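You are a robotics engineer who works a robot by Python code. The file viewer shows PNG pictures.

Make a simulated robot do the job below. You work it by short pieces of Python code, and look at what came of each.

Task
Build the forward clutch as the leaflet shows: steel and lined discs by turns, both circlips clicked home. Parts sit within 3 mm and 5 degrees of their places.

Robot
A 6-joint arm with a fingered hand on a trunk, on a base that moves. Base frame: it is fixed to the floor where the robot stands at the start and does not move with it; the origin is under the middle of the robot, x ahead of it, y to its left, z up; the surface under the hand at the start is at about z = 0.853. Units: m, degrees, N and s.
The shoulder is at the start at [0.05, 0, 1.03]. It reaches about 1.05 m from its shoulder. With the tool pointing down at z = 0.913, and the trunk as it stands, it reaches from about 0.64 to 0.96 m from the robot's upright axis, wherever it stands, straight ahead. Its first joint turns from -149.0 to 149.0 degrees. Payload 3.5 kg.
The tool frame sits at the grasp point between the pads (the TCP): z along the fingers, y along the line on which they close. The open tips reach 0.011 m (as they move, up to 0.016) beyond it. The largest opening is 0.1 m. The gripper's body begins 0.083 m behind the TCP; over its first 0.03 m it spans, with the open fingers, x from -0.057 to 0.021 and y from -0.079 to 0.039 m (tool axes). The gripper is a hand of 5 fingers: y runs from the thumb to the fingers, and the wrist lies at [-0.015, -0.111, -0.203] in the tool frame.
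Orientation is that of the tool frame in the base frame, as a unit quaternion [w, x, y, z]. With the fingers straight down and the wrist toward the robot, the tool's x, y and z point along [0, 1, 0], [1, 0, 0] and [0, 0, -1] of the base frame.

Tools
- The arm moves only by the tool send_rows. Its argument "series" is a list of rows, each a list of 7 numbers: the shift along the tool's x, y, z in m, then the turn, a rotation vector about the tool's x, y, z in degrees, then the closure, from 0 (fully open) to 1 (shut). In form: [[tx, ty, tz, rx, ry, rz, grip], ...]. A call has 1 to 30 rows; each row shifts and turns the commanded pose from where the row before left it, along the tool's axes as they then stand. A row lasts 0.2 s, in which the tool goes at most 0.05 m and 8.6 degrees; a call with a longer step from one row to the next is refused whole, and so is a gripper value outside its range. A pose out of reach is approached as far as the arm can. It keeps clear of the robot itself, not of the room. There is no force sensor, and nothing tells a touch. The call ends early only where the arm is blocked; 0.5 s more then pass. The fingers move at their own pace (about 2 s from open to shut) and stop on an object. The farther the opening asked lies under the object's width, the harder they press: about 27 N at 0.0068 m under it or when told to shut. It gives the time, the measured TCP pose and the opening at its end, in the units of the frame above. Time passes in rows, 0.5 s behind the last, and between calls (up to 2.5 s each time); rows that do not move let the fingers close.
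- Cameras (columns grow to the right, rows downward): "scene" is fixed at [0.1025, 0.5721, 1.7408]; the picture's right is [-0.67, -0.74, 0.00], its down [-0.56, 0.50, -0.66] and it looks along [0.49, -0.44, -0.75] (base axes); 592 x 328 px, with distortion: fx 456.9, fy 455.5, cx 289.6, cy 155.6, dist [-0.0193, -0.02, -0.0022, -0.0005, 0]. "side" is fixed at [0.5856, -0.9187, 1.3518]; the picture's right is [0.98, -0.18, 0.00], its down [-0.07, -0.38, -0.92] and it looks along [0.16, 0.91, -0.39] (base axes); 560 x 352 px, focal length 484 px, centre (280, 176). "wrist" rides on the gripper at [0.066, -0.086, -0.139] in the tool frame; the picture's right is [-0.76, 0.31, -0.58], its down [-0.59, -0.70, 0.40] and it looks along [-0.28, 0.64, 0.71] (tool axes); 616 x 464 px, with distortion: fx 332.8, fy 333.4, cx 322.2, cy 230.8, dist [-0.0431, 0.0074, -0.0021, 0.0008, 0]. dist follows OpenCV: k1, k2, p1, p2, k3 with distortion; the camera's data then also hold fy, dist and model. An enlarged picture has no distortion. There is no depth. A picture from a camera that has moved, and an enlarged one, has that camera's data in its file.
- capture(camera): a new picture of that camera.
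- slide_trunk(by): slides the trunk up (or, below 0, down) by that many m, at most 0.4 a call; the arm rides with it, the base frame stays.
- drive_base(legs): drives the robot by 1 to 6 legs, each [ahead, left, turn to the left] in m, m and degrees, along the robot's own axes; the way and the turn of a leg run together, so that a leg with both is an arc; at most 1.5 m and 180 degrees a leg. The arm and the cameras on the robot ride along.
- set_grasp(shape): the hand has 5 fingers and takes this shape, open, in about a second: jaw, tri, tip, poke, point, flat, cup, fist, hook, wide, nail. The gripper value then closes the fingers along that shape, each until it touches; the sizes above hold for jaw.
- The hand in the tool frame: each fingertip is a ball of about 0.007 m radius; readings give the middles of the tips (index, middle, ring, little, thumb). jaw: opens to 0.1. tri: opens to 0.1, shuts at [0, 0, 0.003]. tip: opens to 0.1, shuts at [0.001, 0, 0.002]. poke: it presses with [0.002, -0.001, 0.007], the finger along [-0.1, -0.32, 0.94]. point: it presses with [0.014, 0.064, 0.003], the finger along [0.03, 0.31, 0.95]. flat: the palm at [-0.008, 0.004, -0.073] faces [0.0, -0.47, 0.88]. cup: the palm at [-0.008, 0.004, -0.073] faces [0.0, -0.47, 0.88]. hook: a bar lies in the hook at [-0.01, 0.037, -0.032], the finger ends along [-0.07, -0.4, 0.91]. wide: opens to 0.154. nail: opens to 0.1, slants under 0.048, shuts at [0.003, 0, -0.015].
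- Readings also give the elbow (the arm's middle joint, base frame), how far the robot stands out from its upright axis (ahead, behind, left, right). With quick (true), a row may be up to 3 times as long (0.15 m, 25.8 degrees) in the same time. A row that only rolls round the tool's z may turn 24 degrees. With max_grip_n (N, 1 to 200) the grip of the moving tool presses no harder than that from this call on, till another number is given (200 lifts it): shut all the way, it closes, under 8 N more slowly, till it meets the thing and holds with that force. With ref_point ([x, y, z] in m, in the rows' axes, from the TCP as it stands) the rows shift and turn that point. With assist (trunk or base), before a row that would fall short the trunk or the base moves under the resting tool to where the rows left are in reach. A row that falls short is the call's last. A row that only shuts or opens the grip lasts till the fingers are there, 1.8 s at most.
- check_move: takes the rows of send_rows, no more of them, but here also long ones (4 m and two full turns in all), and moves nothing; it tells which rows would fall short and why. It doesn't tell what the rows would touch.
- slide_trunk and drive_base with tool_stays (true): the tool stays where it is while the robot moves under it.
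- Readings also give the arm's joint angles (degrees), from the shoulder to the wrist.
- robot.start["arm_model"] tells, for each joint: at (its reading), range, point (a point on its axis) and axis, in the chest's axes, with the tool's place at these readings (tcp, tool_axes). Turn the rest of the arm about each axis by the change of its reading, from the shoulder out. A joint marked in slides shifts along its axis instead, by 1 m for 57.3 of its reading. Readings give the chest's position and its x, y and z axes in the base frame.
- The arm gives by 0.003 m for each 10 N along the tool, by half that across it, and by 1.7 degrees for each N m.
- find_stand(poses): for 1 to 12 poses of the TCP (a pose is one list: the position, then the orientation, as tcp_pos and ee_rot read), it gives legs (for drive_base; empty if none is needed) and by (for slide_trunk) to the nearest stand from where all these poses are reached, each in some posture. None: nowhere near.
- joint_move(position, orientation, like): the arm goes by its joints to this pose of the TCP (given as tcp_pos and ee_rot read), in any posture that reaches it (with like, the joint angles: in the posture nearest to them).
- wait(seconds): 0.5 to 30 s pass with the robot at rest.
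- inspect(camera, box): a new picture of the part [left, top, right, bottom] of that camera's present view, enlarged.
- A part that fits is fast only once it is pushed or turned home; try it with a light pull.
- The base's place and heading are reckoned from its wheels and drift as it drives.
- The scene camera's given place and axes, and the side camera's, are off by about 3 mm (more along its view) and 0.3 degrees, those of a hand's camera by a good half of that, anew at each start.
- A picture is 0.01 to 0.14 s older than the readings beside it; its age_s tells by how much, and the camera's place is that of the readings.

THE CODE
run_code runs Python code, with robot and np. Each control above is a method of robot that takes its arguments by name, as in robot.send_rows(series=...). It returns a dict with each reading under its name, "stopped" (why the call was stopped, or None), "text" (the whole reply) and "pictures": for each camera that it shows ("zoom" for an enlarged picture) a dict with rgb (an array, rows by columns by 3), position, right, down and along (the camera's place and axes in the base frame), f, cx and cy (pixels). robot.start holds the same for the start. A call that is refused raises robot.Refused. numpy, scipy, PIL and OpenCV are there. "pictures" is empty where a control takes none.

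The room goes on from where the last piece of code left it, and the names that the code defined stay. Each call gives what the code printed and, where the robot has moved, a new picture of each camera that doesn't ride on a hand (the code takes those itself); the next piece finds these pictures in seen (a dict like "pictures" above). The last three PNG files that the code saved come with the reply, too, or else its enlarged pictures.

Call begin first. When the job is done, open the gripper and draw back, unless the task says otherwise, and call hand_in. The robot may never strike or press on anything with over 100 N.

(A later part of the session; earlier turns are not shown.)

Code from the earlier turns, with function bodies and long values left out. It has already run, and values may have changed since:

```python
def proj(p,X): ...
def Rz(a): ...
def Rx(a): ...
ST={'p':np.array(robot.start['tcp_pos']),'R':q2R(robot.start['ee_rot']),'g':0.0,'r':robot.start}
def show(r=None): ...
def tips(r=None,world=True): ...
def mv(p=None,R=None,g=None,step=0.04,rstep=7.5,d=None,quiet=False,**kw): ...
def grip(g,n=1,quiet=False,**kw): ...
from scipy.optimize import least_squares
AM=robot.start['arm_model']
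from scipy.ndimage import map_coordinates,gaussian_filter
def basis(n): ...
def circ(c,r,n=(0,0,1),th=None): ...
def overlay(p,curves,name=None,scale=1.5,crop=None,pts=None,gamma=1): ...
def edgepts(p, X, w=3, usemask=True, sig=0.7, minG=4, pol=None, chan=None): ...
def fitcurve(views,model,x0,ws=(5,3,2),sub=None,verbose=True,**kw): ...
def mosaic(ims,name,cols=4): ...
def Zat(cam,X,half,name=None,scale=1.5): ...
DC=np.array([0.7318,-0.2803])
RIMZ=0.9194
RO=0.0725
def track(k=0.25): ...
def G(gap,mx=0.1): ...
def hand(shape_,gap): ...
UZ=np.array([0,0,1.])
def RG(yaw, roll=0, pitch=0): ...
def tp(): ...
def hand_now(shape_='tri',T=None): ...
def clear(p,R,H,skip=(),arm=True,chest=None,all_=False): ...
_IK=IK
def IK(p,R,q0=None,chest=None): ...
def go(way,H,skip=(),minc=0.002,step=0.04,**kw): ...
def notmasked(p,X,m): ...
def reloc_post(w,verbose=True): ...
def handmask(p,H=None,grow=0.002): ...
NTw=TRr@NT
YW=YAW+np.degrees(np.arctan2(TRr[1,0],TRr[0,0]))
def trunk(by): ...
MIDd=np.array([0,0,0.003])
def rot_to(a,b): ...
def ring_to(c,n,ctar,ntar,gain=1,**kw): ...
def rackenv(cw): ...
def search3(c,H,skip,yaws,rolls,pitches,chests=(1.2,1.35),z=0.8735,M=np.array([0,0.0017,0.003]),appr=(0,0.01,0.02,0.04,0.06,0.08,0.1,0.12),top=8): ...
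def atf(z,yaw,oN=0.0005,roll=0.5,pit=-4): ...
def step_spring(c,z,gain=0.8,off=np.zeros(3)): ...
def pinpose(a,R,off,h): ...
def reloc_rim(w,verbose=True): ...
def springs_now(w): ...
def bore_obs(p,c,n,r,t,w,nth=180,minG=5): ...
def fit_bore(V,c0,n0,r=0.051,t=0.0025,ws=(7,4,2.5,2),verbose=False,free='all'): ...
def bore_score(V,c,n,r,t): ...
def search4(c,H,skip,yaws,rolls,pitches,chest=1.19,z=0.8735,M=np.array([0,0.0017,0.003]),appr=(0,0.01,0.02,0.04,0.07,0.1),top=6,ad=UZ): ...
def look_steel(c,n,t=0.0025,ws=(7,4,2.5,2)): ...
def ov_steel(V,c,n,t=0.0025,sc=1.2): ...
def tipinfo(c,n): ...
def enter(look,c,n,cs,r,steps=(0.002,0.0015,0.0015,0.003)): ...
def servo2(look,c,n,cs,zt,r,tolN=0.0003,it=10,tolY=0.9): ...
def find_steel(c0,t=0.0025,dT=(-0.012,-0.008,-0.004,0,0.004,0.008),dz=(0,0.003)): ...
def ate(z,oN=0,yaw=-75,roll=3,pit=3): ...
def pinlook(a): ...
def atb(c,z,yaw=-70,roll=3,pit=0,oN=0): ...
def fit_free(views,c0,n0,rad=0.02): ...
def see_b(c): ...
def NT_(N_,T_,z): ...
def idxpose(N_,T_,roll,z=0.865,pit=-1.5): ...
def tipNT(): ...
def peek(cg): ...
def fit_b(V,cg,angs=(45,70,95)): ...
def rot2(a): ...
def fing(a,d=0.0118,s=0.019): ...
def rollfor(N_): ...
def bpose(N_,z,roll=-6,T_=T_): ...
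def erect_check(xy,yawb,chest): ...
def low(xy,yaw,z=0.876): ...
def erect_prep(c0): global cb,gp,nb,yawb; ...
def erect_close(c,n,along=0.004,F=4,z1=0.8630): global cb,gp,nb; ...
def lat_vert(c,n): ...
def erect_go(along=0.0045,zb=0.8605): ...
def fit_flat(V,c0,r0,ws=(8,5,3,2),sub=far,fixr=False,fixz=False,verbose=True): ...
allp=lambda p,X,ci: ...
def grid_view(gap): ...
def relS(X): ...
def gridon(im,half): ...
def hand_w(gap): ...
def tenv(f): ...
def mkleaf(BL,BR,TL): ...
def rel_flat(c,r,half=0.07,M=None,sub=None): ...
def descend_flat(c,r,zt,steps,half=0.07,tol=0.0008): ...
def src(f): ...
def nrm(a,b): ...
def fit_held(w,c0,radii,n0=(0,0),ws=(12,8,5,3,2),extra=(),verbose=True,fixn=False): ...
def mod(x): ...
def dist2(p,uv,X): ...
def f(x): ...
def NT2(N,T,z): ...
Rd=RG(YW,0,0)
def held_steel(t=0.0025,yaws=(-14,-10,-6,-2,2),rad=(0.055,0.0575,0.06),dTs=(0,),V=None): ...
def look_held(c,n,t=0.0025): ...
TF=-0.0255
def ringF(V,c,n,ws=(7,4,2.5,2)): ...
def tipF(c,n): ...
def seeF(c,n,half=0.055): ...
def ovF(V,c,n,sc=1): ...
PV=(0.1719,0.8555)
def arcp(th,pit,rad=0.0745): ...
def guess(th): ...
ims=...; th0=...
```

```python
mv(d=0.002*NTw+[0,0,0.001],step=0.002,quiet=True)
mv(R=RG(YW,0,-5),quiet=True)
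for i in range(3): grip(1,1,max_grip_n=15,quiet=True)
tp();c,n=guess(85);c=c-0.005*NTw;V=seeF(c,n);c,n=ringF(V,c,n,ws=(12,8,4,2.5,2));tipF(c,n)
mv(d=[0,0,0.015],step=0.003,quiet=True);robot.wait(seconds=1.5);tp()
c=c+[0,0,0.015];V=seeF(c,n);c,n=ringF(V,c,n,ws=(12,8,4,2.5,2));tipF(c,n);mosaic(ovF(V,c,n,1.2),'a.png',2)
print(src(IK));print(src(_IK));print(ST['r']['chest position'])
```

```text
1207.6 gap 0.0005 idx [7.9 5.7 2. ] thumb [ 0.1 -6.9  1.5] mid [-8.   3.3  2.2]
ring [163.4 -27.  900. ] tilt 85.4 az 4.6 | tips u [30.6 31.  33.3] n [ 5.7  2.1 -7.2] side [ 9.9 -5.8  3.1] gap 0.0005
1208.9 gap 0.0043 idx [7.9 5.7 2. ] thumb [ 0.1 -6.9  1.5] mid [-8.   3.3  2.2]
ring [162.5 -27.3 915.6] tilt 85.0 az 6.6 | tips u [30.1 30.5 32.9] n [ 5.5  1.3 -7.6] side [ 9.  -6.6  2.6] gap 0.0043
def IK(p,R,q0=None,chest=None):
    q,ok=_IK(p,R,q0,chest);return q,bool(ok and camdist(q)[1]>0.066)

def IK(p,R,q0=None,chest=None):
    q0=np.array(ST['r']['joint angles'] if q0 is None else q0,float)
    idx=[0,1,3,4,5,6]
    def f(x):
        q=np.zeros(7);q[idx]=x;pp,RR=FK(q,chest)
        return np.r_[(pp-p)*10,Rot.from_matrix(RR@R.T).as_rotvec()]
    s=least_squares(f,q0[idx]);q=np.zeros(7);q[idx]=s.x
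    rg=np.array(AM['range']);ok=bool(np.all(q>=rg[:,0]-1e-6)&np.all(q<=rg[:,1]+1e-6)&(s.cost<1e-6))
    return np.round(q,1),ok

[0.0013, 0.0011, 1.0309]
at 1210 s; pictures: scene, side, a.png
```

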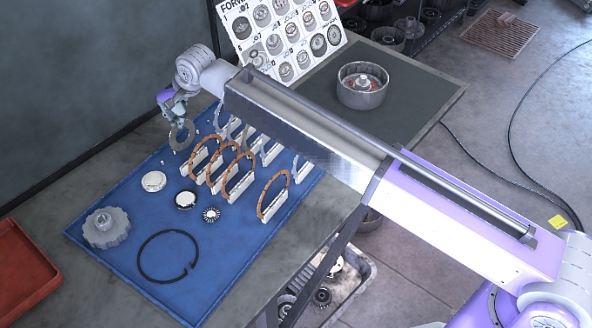

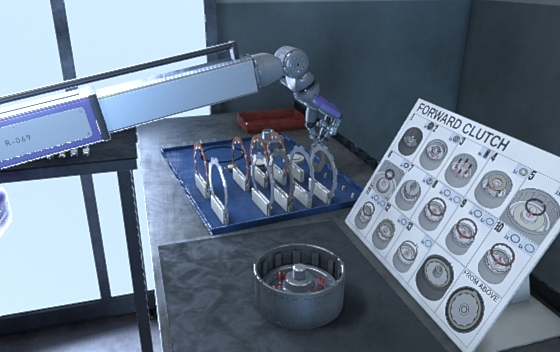

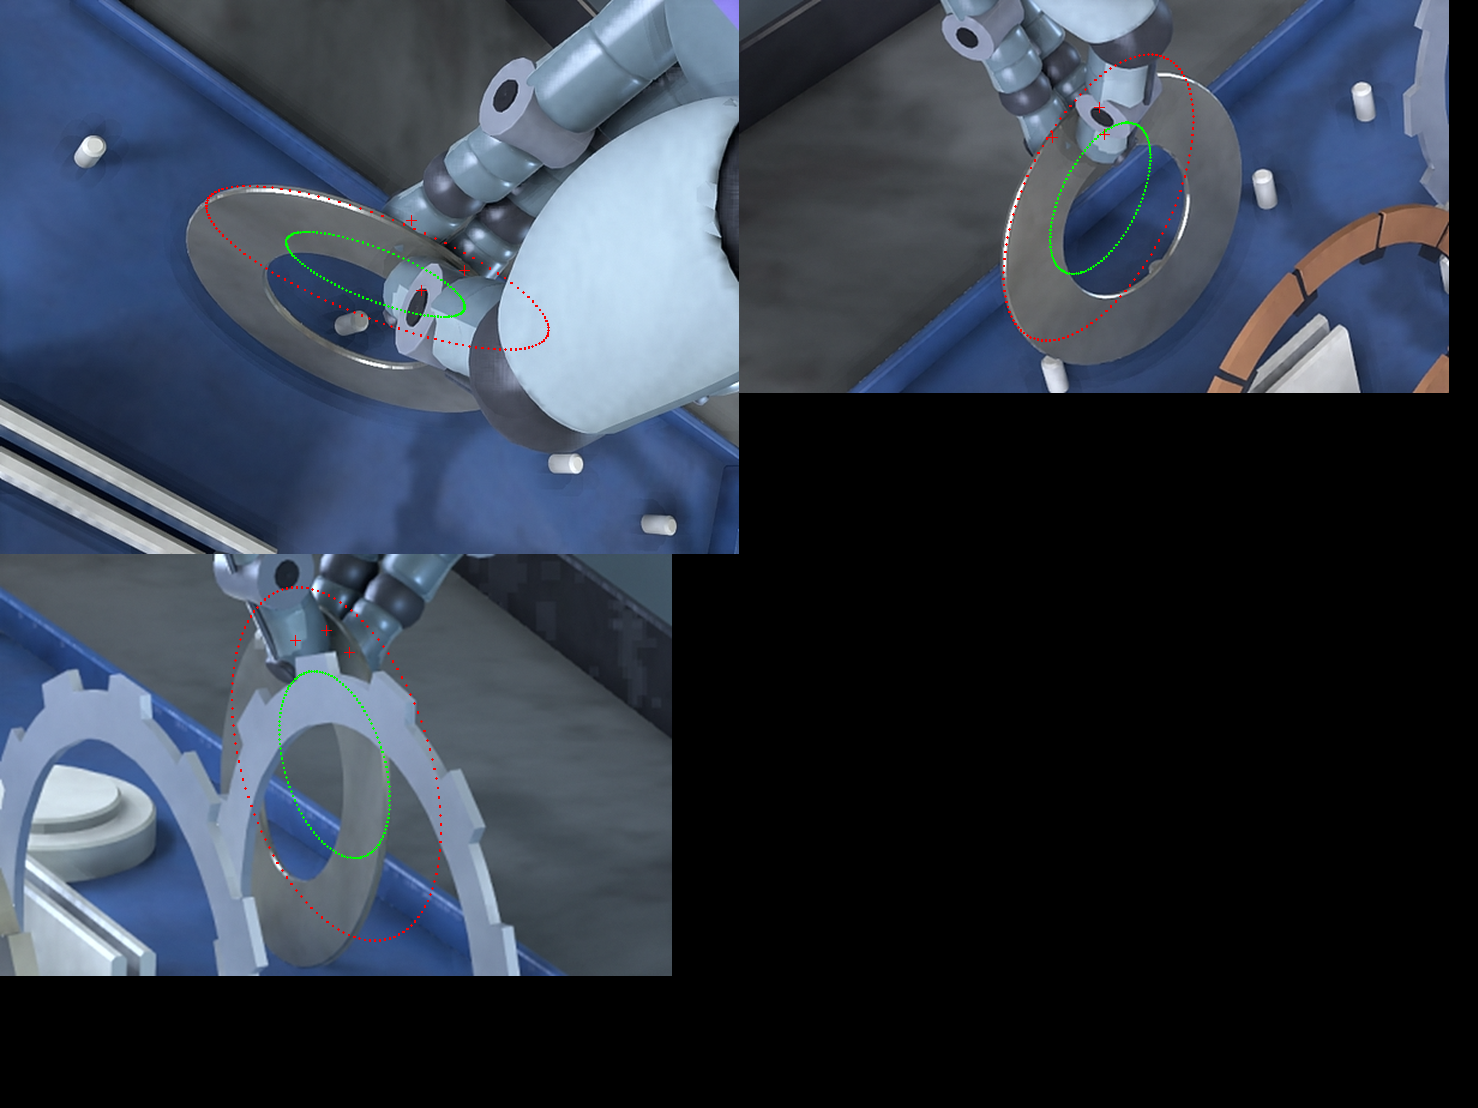

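```python
def scoreF(V,c,n,radii=(0.0433,0.0229)):
    s=0
    for p in V:
        for r_ in radii:
            X=circ(c,r_,n);e,nn,ok=edgepts(p,X,2.5,minG=6);d=((proj(p,X)-e)*nn).sum(1);s+=(np.exp(-(d/1.2)**2)*ok).sum()
    return s
def heldF(pits=(-15,-8,0,8,15),yaws=(-8,0,8),rads=(0.032,),V=None):
    T=tips()[[0,1,4]];m=(T[0]+T[1])/4+T[2]/2;Rh=ST['mR'];V=V or seeF(m+0.032*Rh[:,2],None);best=[]
    for a_ in pits:
        for y_ in yaws:
            for r_ in rads:
                Q=Rh@Rx(a_)@Rz(y_);c0=m+r_*Q[:,2]-0.001*Q[:,1];n0=Q[:,1]
                try: c,n=ringF(V,c0,n0,ws=(9,5,2.5));best.append((scoreF(V,c,n),c,n))
                except Exception as e: pass
    best.sort(key=lambda b:-b[0]);s,c,n=best[0];print('scores',[int(b[0]) for b in best[:4]])
    return c,n,V
def inhand(c,n):
    T=tips()[[0,1,4]];ct=ST['mR'].T@(c-ST['mp']);nt=ST['mR'].T@n
    print('c',c.round(4),'in tool',(ct*1000).round(1),'n',nt.round(3),'tips r',(np.linalg.norm(np.cross(T-c,n),axis=1)*1000).round(1),'off',((T-c)@n*1000).round(1),'slope',np.degrees(np.arccos(abs(n[2]))).round(1));return ct,nt
c,n,V=heldF();ct,nt=inhand(c,n);mosaic(ovF(V,c,n,1.2),'a.png',2)
for ch in (1.03,1.12,1.2):
  for pit in (45,55,65,75):
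    R=RG(-23,0,pit);p=np.r_[DC-0.025*np.array([np.cos(np.radians(-23)),np.sin(np.radians(-23))]),0.945]
    q,ok=IK(p,R,[23,100,0,5,0,-20,0],[0.0013,0.0011,ch]);print(ch,pit,q,ok,clear(p,R,hand('tri',0.002),chest=[0,0,ch]))
print(AM['range'])
```

```text
scores [313, 313, 282, 140]
c [0.8886 0.2288 0.9122] in tool [-1.  -2.  36.7] n [-0.049  0.999  0.018] tips r [36.1 35.3 35.2] off [ 6.6  5.  -5.6] slope 83.8
1.03 45 [23.9 87.6  0.   0.6  9.  -5.7 -9. ] True (0.0176, 'post2', (0, -8, 3))
1.03 55 [23.9 82.9  0.   0.3 -5.6  9.1  5.6] True (0.0121, 'wall', (0, -25, -29))
1.03 65 [23.9 78.2  0.   0.7 -2.1 23.8  2.2] True (0.004, 'wall', (0, -32, -42))
1.03 75 [23.9 73.9  0.   1.5 -1.3 38.1  1.4] True (-0.0102, 'table', (-15, -111, -203))
1.12 45 [ 23.9  77.3   0.    1.3 -10.5   4.8  10.4] True (0.0176, 'post2', (0, -8, 3))
1.12 55 [23.9 72.7  0.   1.4 -2.7 19.3  2.6] True (0.0121, 'wall', (0, -25, -29))
1.12 65 [23.9 68.4  0.   2.1 -1.5 33.6  1.5] True (0.004, 'wall', (0, -32, -42))
1.12 75 [23.9 64.7  0.   3.4 -1.1 47.3  1.1] True (-0.0102, 'table', (-15, -111, -203))
1.2 45 [23.9 68.8  0.   2.6 -3.8 13.3  3.6] True (0.0176, 'post2', (0, -8, 3))
1.2 55 [23.9 64.5  0.   3.1 -1.9 27.5  1.8] True (0.0121, 'wall', (0, -25, -29))
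1.2 65 [23.9 60.7  0.   4.1 -1.3 41.3  1.2] True (0.004, 'wall', (0, -32, -42))
1.2 75 [23.8 57.5  0.   5.6 -1.  54.5  0.9] True (-0.0102, 'table', (-15, -111, -203))
[[-147.0, 147.0], [38.0, 138.0], [0.0, 0.0], [0.0, 19.0], [-164.0, 164.0], [-115.0, 115.0], [-172.0, 172.0]]
at 1210 s; pictures: a.png
```

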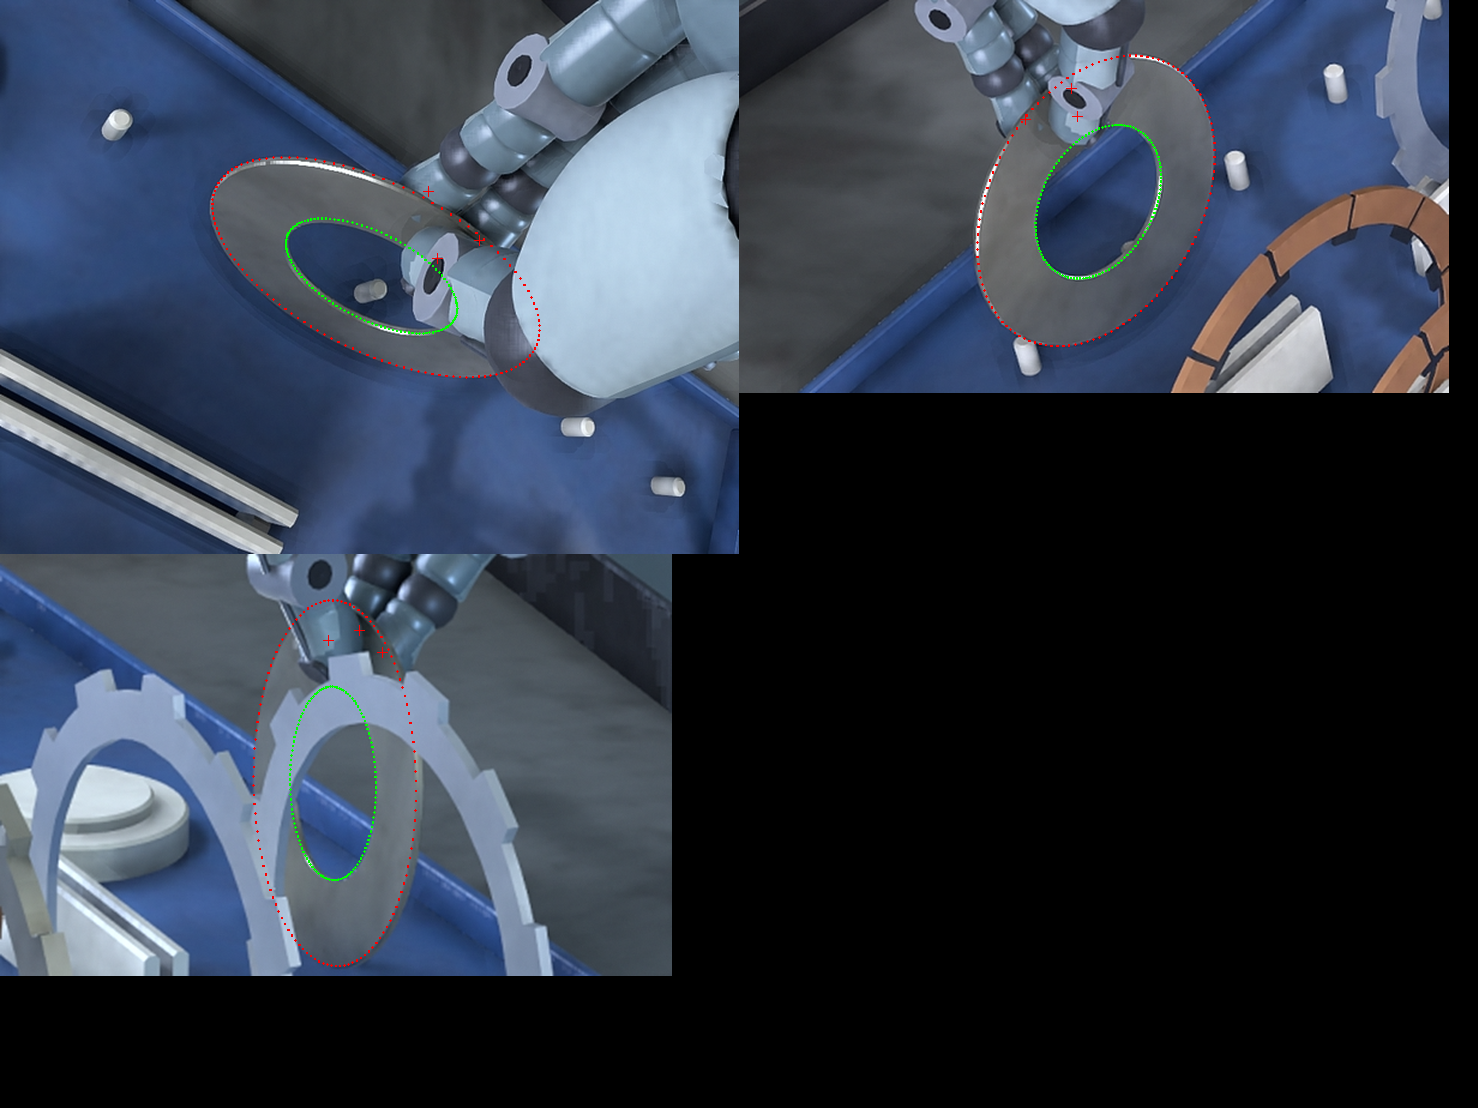

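```python
def ringpts(ct,nt,radii,rr=0.0012,k=6): return np.vstack([np.c_[circ(ct,r_,nt)[::k],np.full(len(circ(ct,r_,nt)[::k]),rr)] for r_ in radii])
Hr=np.vstack([hand_now(),ringpts(ct,nt,(0.0425,0.024,0.033))])
AZ=-23.5;FD=np.array([np.cos(np.radians(AZ)),np.sin(np.radians(AZ)),0]);LD=np.cross(UZ,FD);D0=np.r_[DC,0]
def SD(s,l,z): return D0+s*FD+l*LD+z*UZ
def relD(X): X=np.array(X);return np.round(np.stack([(X-D0)@FD,(X-D0)@LD,X[...,2]],-1)*1000,1)
Rp0=RG(AZ,0,0);Rp=RG(AZ,0,48)
way=[(ST['p']-0.015*NTw+[0,0,0.02],Rd),(np.r_[(ST['p']-0.015*NTw)[:2],1.10],Rd),(np.array([0.76,-0.08,1.10]),Rp0),(SD(0,0,1.025),Rp0),(SD(0.005,0,0.975)-RG(AZ,0,25)@ct,RG(AZ,0,25)),(SD(0.007,0,0.955)-Rp@ct,Rp)]
go(way,Hr,step=0.025,rstep=5);track();robot.wait(seconds=0.5);show();tp()
c,n,V=heldF(pits=(-16,-8,0,8),rads=(0.034,));ct,nt=inhand(c,n);print(relD(c));mosaic(ovF(V,c,n,1.2),'a.png',2)
```

```text
path clearance (0.0151, 'table', (-1, -3, 79), array([0.894, 0.233, 0.95 ])) IK bad [] 0 end q [23.5 90.4  0.   0.7  0.2 -5.4 -0.1]
t 1221.6 tcp [ 0.7137 -0.2716  0.9842] err mm [-0.9  0.1  2.3] rot err [-0.1  0.2 -0.1] gap 0.0 J [23.3, 91.0, 0.0, 0.7, -2.8, -6.2, 2.6] stopped None
1221.6 gap 0.0 idx [8.9 6.1 1.7] thumb [ 1.3 -7.2  1.7] mid [-7.1  4.1  3.2]
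scores [263, 247, 200, 195]
c [ 0.7378 -0.2813  0.9567] in tool [ 0.9 -2.9 37.7] n [-0.072  0.996  0.05 ] tips r [37.3 35.6 35.7] off [ 6.6  5.8 -6.1] slope 45.2
[  5.9   1.5 956.7]
at 1222 s; pictures: scene, side, a.png
```

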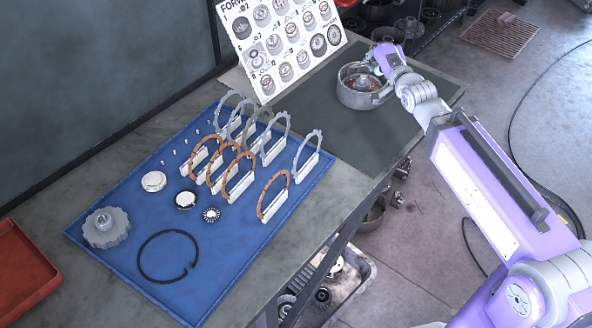

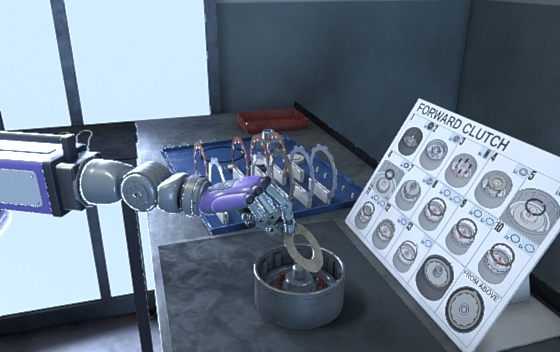

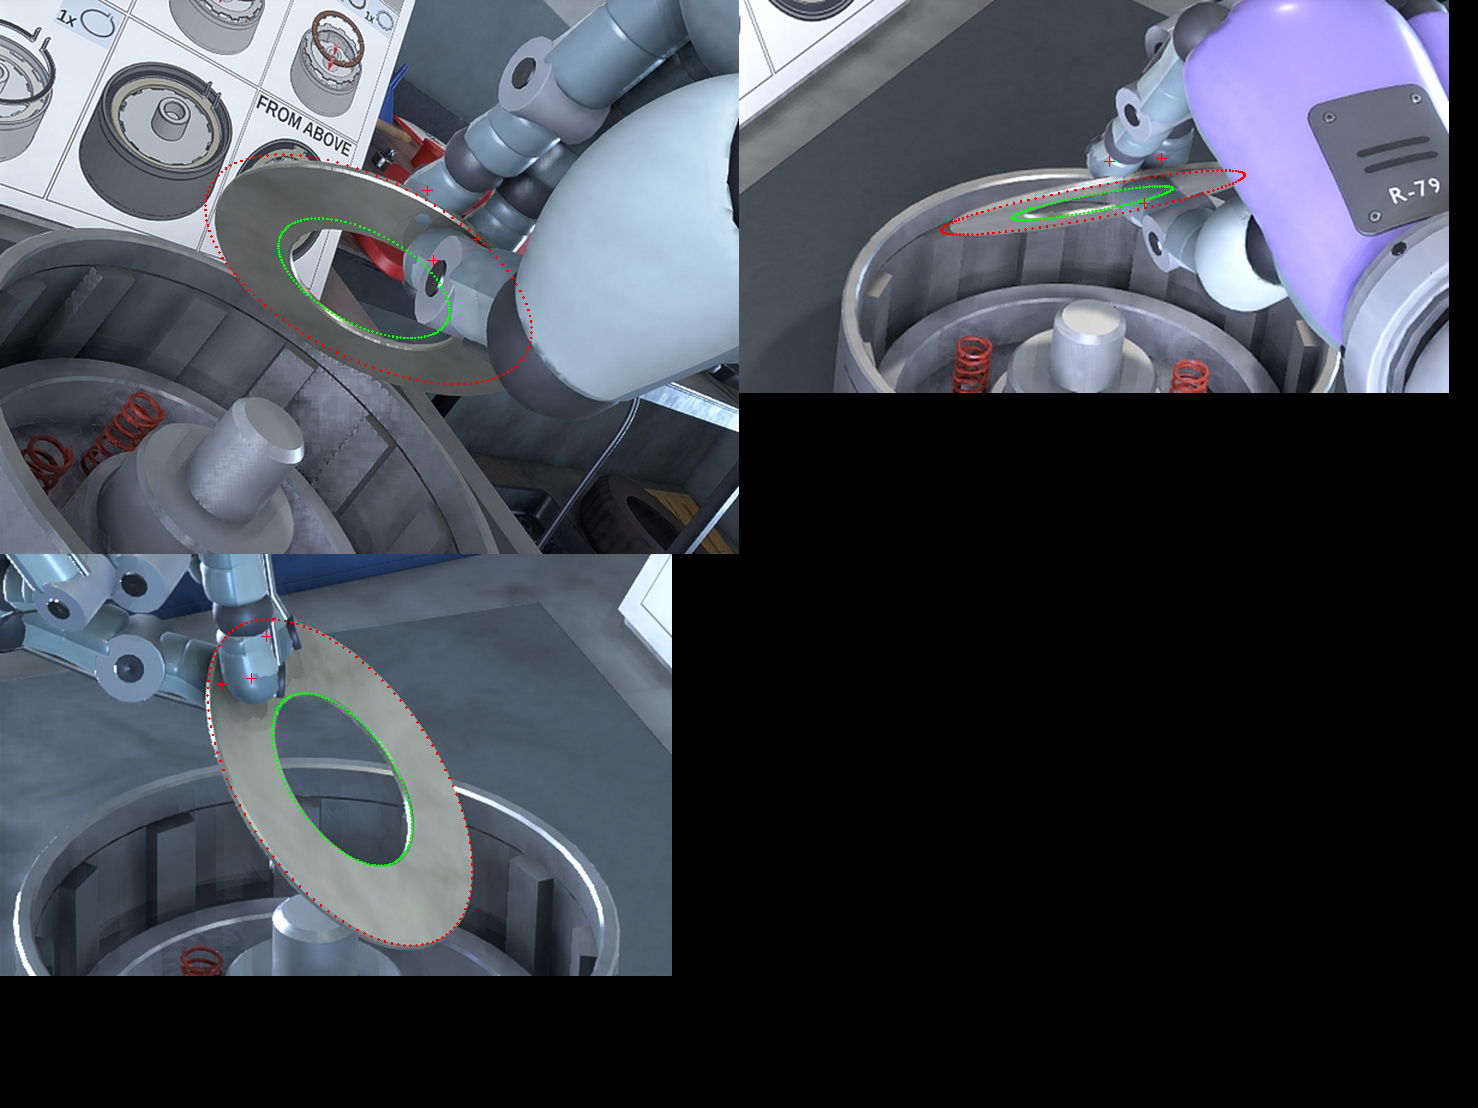

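```python
def lookF(c,n,ws=(9,5,3,2),half=0.06):
    V=[Zat('scene',c,half),Zat('side',c,half*0.85)];c,n=ringF(V,c,n,ws=ws)
    if n[2]<0:n=-n
    print('ring s,l,z',relD(c),'slope',np.degrees(np.arctan2(n@FD,n[2])).round(1),'side tilt',np.degrees(np.arcsin(n@LD)).round(1));return c,n,V
def nS(sig): return np.sin(np.radians(sig))*FD+np.cos(np.radians(sig))*UZ
c,n,V=lookF(c,n)
p1,R1=ring_to(c,n,SD(0.007,0,0.935),nS(42));print(IK(p1,R1));p2,R2=ring_to(c,n,SD(0.007,0,0.9157),nS(42));print(IK(p2,R2))
print(clear(p2,R2,hand_now(),all_=True));print(clear(p2,R2,hand('tri',0.014),all_=True))
for k in (0,0.5,1):
    p3,R3=ring_to(c,n,SD(0.007,0,0.9157),nS(42)+(1-k)*(n@LD)*LD);print(k,IK(p3,R3))
```

```text
ring s,l,z [  6.5  -0.6 958.3] slope 45.8 side tilt -4.0
(array([ 24.2,  86. ,   0. ,   0.6, -49.5,   4.2,  46.3]), True)
(array([ 24.2,  83.7,   0. ,   0.7, -32.7,   5.9,  29.4]), True)
[(0.0078, 'wall', (0, -28, -36)), (0.0096, 'post2', (1, -7, 2)), (0.0178, 'ribs', (0, -25, -29)), (0.0242, 'post', (1, -7, 2))]
[(0.0041, 'wall', (0, -30, -29)), (0.0094, 'post2', (0, -14, 3)), (0.0134, 'ribs', (0, -30, -29)), (0.0185, 'post', (0, -14, 3))]
0 (array([23.1, 83.6,  0. ,  0.7,  6.7,  5.1, -6.9]), True)
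0.5 (array([ 23.7,  83.7,   0. ,   0.7, -14.3,   5.2,  12.6]), True)
1 (array([ 24.2,  83.7,   0. ,   0.7, -32.7,   5.9,  29.4]), True)
at 1222 s; pictures: 2656_zoom.png, 2657_zoom.png
```

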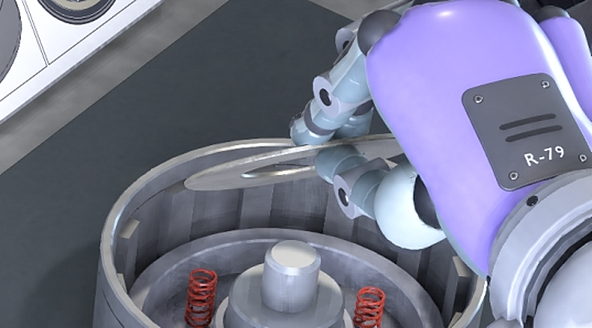

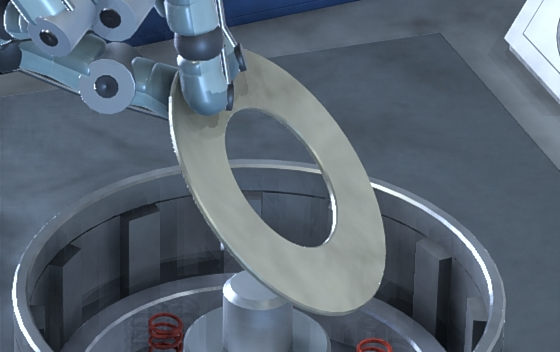

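```python
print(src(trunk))
pb,Rb=ST['p'].copy(),ST['R'].copy()
trunk(0.16);show()
for dz in (0.12,0.08,0.04,0.0): mv(pb+[0,0,dz],Rb,step=0.01)
track();c,n,V=lookF(c,n)
p1,R1=ring_to(c,n,SD(0.007,0,0.935),nS(42));print(IK(p1,R1));mv(p1,R1,step=0.005,rstep=1.5);robot.wait(seconds=0.5)
c,n,V=lookF(SD(0.007,0,0.935),nS(42));tp()
mosaic(ovF(V,c,n,1.4),'a.png',2)
```

```text
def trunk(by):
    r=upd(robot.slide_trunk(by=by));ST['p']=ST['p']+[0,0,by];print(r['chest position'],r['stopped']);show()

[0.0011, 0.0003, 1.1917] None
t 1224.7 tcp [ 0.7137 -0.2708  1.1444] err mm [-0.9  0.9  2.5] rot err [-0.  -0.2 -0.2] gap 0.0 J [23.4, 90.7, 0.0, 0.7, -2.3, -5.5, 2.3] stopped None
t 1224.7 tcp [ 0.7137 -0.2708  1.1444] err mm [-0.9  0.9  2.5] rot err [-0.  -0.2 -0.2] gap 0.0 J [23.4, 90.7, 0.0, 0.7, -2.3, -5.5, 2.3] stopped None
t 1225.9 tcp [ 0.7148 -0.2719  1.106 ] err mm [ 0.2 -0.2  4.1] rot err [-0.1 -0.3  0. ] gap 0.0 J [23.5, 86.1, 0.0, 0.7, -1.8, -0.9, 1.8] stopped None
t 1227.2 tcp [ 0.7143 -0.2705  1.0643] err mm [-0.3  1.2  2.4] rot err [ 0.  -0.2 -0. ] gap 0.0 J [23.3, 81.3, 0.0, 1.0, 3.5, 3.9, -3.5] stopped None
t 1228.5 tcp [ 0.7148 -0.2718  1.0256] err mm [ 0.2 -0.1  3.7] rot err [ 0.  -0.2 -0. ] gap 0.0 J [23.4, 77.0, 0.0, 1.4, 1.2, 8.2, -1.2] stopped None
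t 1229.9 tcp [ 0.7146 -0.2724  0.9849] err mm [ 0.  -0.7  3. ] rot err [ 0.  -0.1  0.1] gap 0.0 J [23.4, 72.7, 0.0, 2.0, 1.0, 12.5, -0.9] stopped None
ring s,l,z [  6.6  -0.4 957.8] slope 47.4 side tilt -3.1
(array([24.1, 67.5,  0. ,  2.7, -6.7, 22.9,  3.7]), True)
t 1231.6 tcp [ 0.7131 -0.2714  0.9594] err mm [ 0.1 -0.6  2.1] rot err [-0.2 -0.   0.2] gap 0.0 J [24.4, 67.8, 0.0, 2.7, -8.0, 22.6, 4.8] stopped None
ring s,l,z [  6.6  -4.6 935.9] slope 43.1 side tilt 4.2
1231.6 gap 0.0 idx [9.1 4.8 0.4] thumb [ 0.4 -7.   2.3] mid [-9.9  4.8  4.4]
at 1232 s; pictures: scene, side, a.png
```

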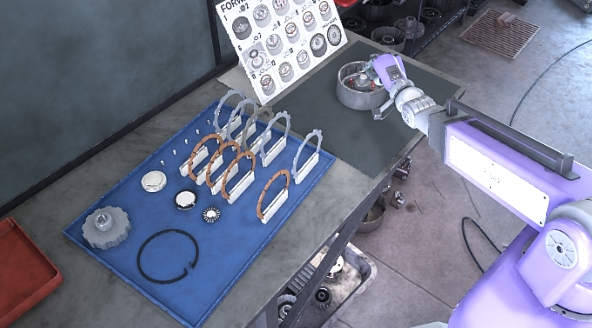

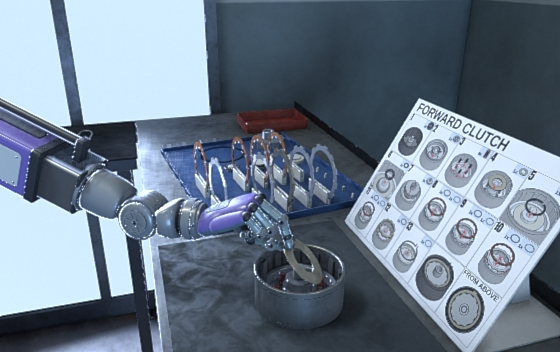

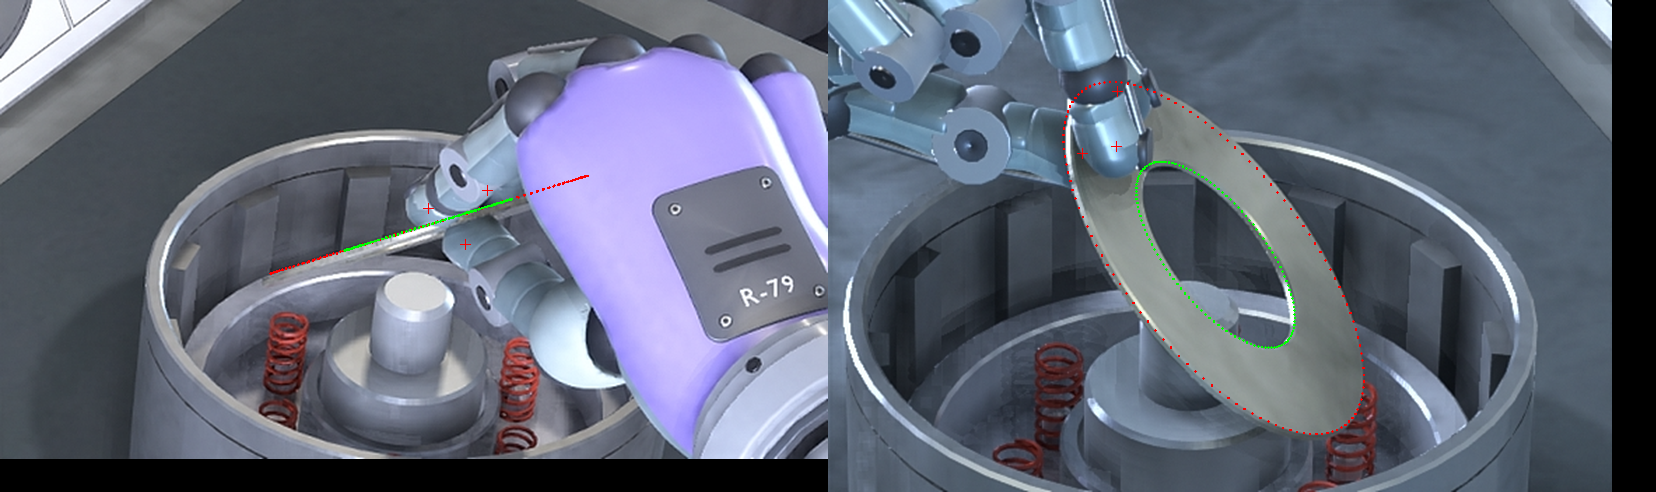

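```python
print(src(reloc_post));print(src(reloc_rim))
w=Zat('wrist',SD(0.003,0,0.915),0.07)
drumc=[circ([*DC,RIMZ],RO),circ([*DC,RIMZ],0.0675),circ([*DC,0.92],0.0095),circ([*DC,0.8992],0.021)]
overlay(w,drumc+[circ(c,0.0433,n),circ(c,0.0229,n)],'a.png',2,pts=tips()[[0,1,4]])
print(relD(ST['mp']+ST['mR']@ct),relD(ST['p']+ST['R']@ct),relD(w['tcp']+w['Rt']@ct))
```

```text
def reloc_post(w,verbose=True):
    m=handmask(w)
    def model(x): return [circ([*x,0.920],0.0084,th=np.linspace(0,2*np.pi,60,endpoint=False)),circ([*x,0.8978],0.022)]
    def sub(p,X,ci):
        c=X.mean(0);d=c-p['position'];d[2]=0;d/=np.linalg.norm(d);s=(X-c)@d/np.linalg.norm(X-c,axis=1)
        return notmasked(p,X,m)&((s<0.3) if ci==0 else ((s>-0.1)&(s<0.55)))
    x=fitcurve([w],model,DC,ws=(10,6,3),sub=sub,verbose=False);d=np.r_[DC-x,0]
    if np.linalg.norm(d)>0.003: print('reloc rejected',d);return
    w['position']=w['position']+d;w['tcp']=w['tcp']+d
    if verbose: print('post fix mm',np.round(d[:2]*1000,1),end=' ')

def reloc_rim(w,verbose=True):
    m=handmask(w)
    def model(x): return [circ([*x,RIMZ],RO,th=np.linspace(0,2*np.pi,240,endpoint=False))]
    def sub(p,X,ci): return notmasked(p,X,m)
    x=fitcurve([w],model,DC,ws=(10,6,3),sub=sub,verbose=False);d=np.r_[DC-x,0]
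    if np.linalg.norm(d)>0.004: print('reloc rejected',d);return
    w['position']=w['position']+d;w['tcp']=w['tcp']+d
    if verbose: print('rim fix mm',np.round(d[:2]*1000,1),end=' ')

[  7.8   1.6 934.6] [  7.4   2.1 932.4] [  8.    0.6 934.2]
at 1232 s; pictures: a.png
```

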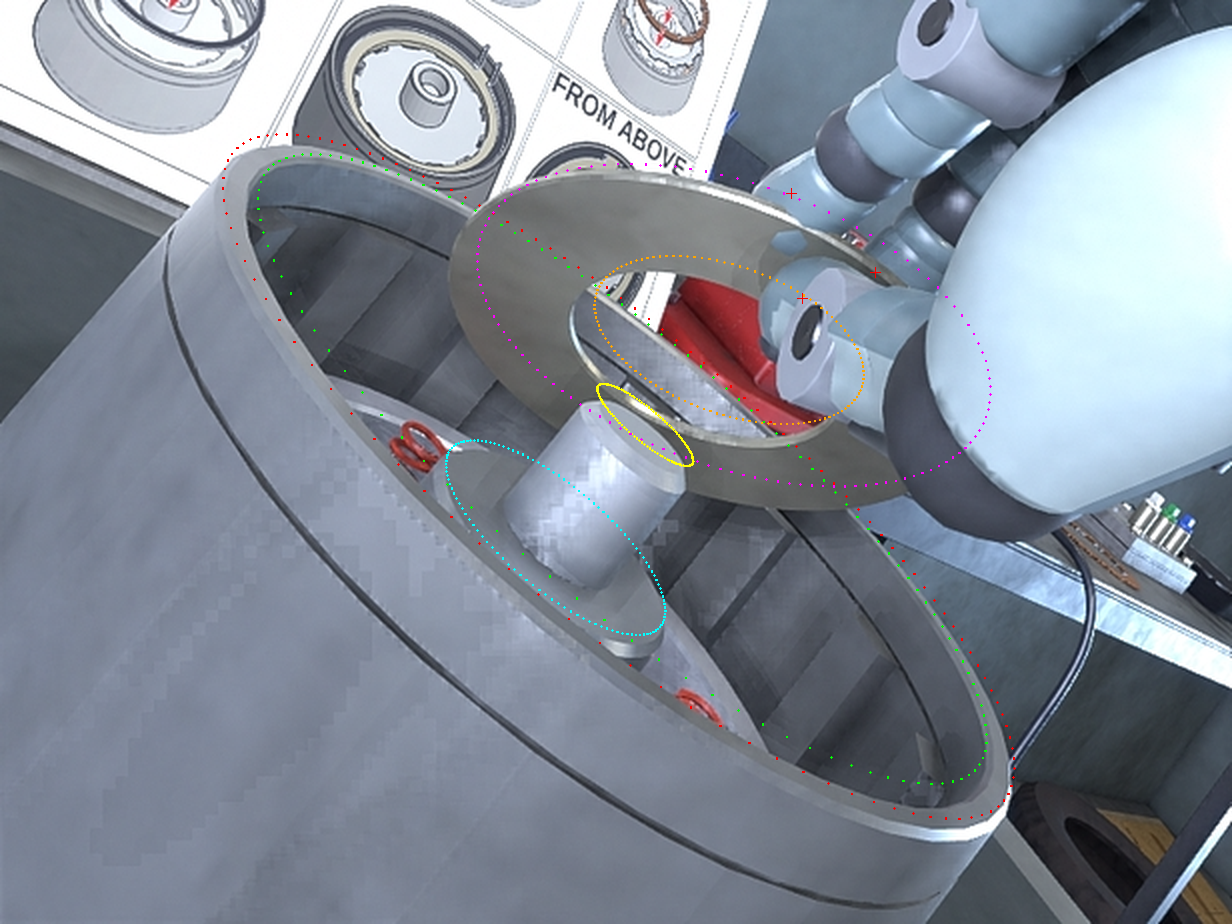

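```python
def sil_obs(p,c,n,r,t,w,sgn,nth=180,minG=4,mask=None,occ=None):
    # sgn +1: bore outline, -1: outer outline
    th=np.linspace(0,2*np.pi,nth,endpoint=False)
    A=circ(c+n*t/2,r,n,th);B_=circ(c-n*t/2,r,n,th);ua,ub=proj(p,A),proj(p,B_);um=(ua+ub)/2
    tg=np.roll(um,-1,0)-np.roll(um,1,0);tg/=np.linalg.norm(tg,axis=1,keepdims=True);nn=np.c_[tg[:,1],-tg[:,0]]
    nn*=-sgn*np.sign(((um-um.mean(0))*nn).sum(1))[:,None]
    side=np.where(((ua-ub)*nn).sum(1)>0,1,-1);uv=np.where(side[:,None]>0,ua,ub)
    if 'sm' not in p: p['sm']=gaussian_filter(p['rgb'].astype(np.float32),(0.7,0.7,0))
    s=np.arange(-w-1,w+1.01,0.25);Q=uv[:,None]+s[None,:,None]*nn[:,None];H,W=p['rgb'].shape[:2]
    ok=(Q[...,0].min(1)>1)&(Q[...,0].max(1)<W-2)&(Q[...,1].min(1)>1)&(Q[...,1].max(1)<H-2)
    if mask is not None:
        ii=np.clip(uv.astype(int),0,[W-1,H-1]);ok&=mask[ii[:,1],ii[:,0]]==0
    if occ is not None: ok&=~occ(p,(A+B_)/2)
    I=np.stack([map_coordinates(p['sm'][...,k],[Q[...,1],Q[...,0]],order=1,mode='nearest') for k in range(3)],-1)
    D=np.linalg.norm(I[:,8:]-I[:,:-8],axis=2);k=D.argmax(1);ok&=(D.max(1)>minG*3)&(k>0)&(k<D.shape[1]-1)
    return th[ok],side[ok],(uv+s[k+4][:,None]*nn)[ok],nn[ok]
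def occ_drum(p,X):
    # hidden behind the drum's near wall?
    o=p['position'];d=o-X;k=(RIMZ+0.001-X[:,2])/d[:,2];Y=X+d*k[:,None]
    return (X[:,2]<RIMZ+0.001)&(np.linalg.norm(Y[:,:2]-DC,axis=1)>0.066)&(np.linalg.norm(X[:,:2]-DC,axis=1)<0.07)
def fit_thick(V,c0,n0,edges,t,ws=(8,5,3,2),free='all',usemask=True):
    c0=np.array(c0,float);n0=np.array(n0,float);a,b=basis(n0);x=np.zeros(5);ms=[handmask(p) if usemask else None for p in V]
    def un(x):
        if free=='pos': return c0+x[:3]*1e-3,n0
        if free=='xy': return c0+np.r_[x[:2]*1e-3,0],n0
        n=n0+(a*x[3]+b*x[4])*0.02;return c0+x[:3]*1e-3,n/np.linalg.norm(n)
    for w in ws:
        c,n=un(x);a0,b0=basis(n);O=[(p,r,sil_obs(p,c,n,r,t,w,sg,mask=m,occ=occ_drum)) for p,m in zip(V,ms) for r,sg in edges]
        def f(x):
            c,n=un(x);a1=a0-n*(a0@n);a1/=np.linalg.norm(a1);b1=np.cross(n,a1);out=[x*0.01]
            for p,r,(th,sd_,e,nn) in O:
                if len(th): X=c+r*(np.outer(np.cos(th),a1)+np.outer(np.sin(th),b1))+np.outer(sd_,n)*t/2;out.append(((proj(p,X)-e)*nn).sum(1))
            return np.concatenate(out)
        x=least_squares(f,x,loss='cauchy',f_scale=max(0.6,w/6)).x
    c,n=un(x);sc=np.exp(-(f(x)[5:]/0.8)**2).sum();return c,n,sc
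def reloc3(w,verbose=True):
    m=handmask(w);th=np.linspace(0,2*np.pi,240,endpoint=False)
    def model(x): return [circ(x,RO-0.0006,th=th),circ(x,0.0678,th=th)]
    best=[]
    for dz in (0,-0.002,0.002):
        x=fitcurve([w],model,[*DC,RIMZ+dz],ws=(6,4,2.5),sub=lambda p,X,ci:notmasked(p,X,m),verbose=False);s=0
        for X in model(x):
            e,nn,ok=edgepts(w,X,2.5,minG=5);s+=(np.exp(-((((proj(w,X)-e)*nn).sum(1))/1.0)**2)*ok*notmasked(w,X,m)).sum()
        best.append((s,x))
    s,x=max(best,key=lambda b:b[0]);d=np.r_[DC,RIMZ]-x;w['position']=w['position']+d;w['tcp']=w['tcp']+d
    if verbose: print('rim fix',(d*1000).round(1),int(s),end=' ')
    return d
EF=[(0.0228,1),(0.0434,-1)]
def prn(c,n): print('ring s,l,z',relD(c),'slope',np.degrees(np.arctan2(n@FD,n[2])).round(1),'side tilt',np.degrees(np.arcsin(n@LD)).round(1))
reloc3(w);sd=Zat('side',SD(0.003,0,0.925),0.055)
best=[fit_thick([w,sd],SD(0.007,l_,z_),nS(43),EF,0.002,ws=(10,6,3,2)) for l_ in (-0.001,0.002) for z_ in (0.933,0.936)]
c,n,s_=max(best,key=lambda b:b[2]);print([int(b[2]) for b in best]);prn(c,n)
def ovT(V,c,n,edges,t,sc=1.4,extra=[]): return [overlay(v,[circ(c+k*n*t/2,r_,n) for r_,_ in edges for k in (1,-1)]+extra,scale=sc) for v in V]
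mosaic(ovT([w,sd],c,n,EF,0.002,1.5,drumc[:3]),'a.png',2)
```

```text
rim fix [ 1.5 -1.3  0.8] 212 [229, 230, 249, 161]
ring s,l,z [  5.8  -0.2 932.6] slope 44.5 side tilt 3.6
at 1232 s; pictures: a.png
```

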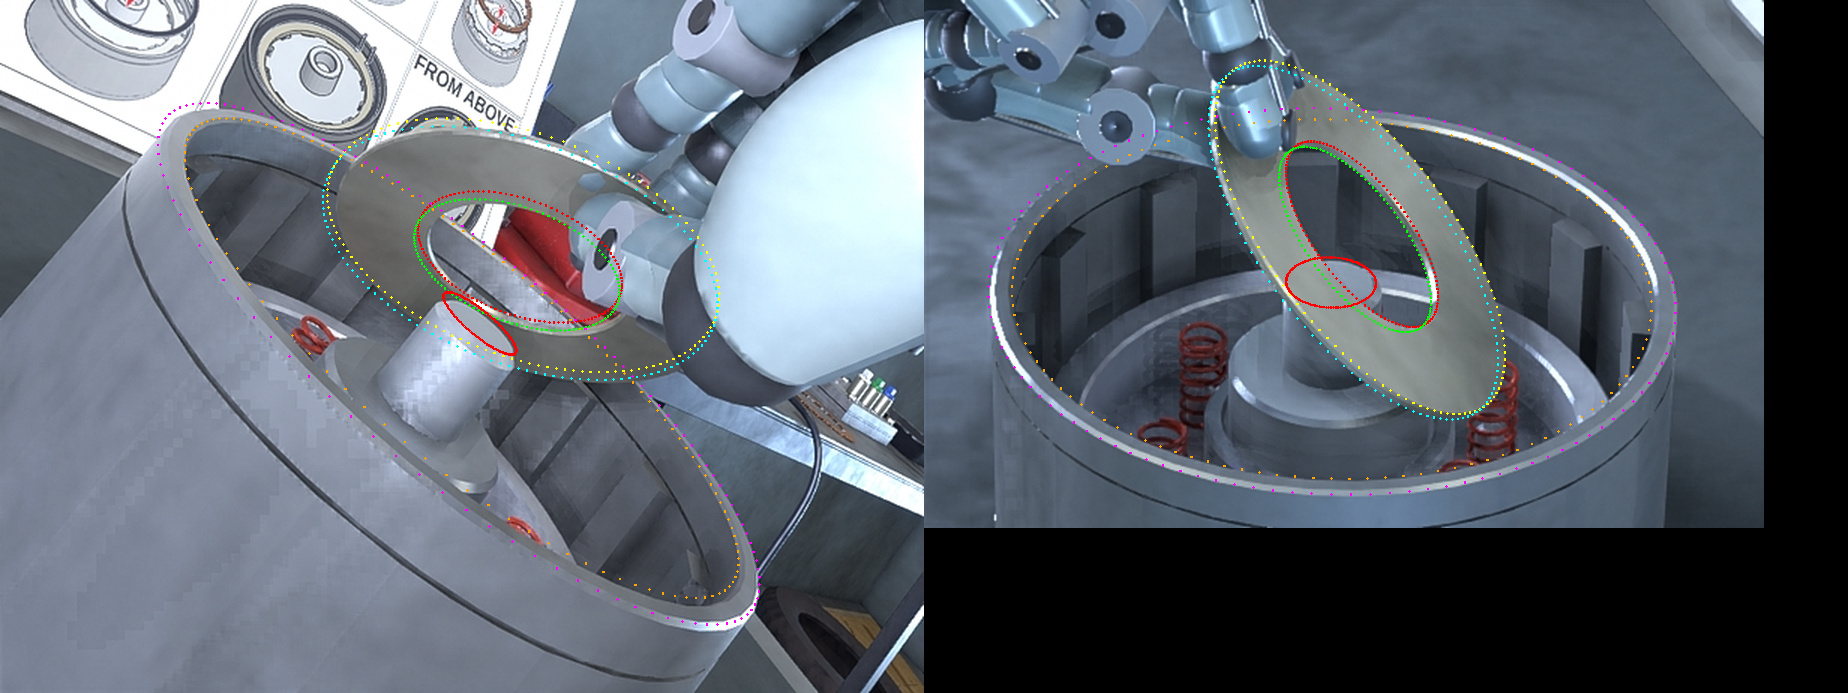

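```python
p1,R1=ring_to(c,n,SD(0.0078,0,0.921),nS(42)+0.02*LD);mv(p1,R1,step=0.003,rstep=1.5);robot.wait(seconds=0.5)
def lookD(c,n,edges=EF,t=0.002,half=0.06,cams=('side','wrist','scene'),ws=(10,6,3,2),verbose=True):
    V=[]
    for k in cams:
        v=Zat(k,np.r_[DC,0.915],0.072 if k=='wrist' else half);
        if k=='wrist': reloc3(v,verbose)
        V.append(v)
    best=[fit_thick(V,c+dz*UZ+dl*LD,n,edges,t,ws=ws) for dz,dl in ((0,0),(0.0015,0.0015),(-0.0015,-0.0015))]
    c,n,s_=max(best,key=lambda b:b[2])
    if verbose: print(int(s_),end=' ');prn(c,n)
    return c,n,V
c,n,V=lookD(SD(0.0078,0,0.921),nS(42));mosaic(ovT(V,c,n,EF,0.002,1.5,drumc[:3]),'a.png',2)
print(clear(ST['mp'],ST['mR'],hand_now(),all_=True))
```

```text
t 1233.5 tcp [ 0.7149 -0.271   0.946 ] err mm [ 1.  -0.1  1.5] rot err [-0.3  0.   0. ] gap 0.0 J [23.6, 65.4, 0.0, 3.1, -1.3, 27.6, 0.3] stopped None
rim fix [ 1.5 -1.8  0.2] 191 238 ring s,l,z [  8.1  -1.7 921.9] slope 42.1 side tilt 2.7
[(0.0132, 'wall', (0, -28, -36)), (0.0147, 'post2', (-1, -7, 2)), (0.0234, 'ribs', (0, -28, -36)), (0.0325, 'post', (-1, -7, 2))]
at 1234 s; pictures: scene, side, a.png
```

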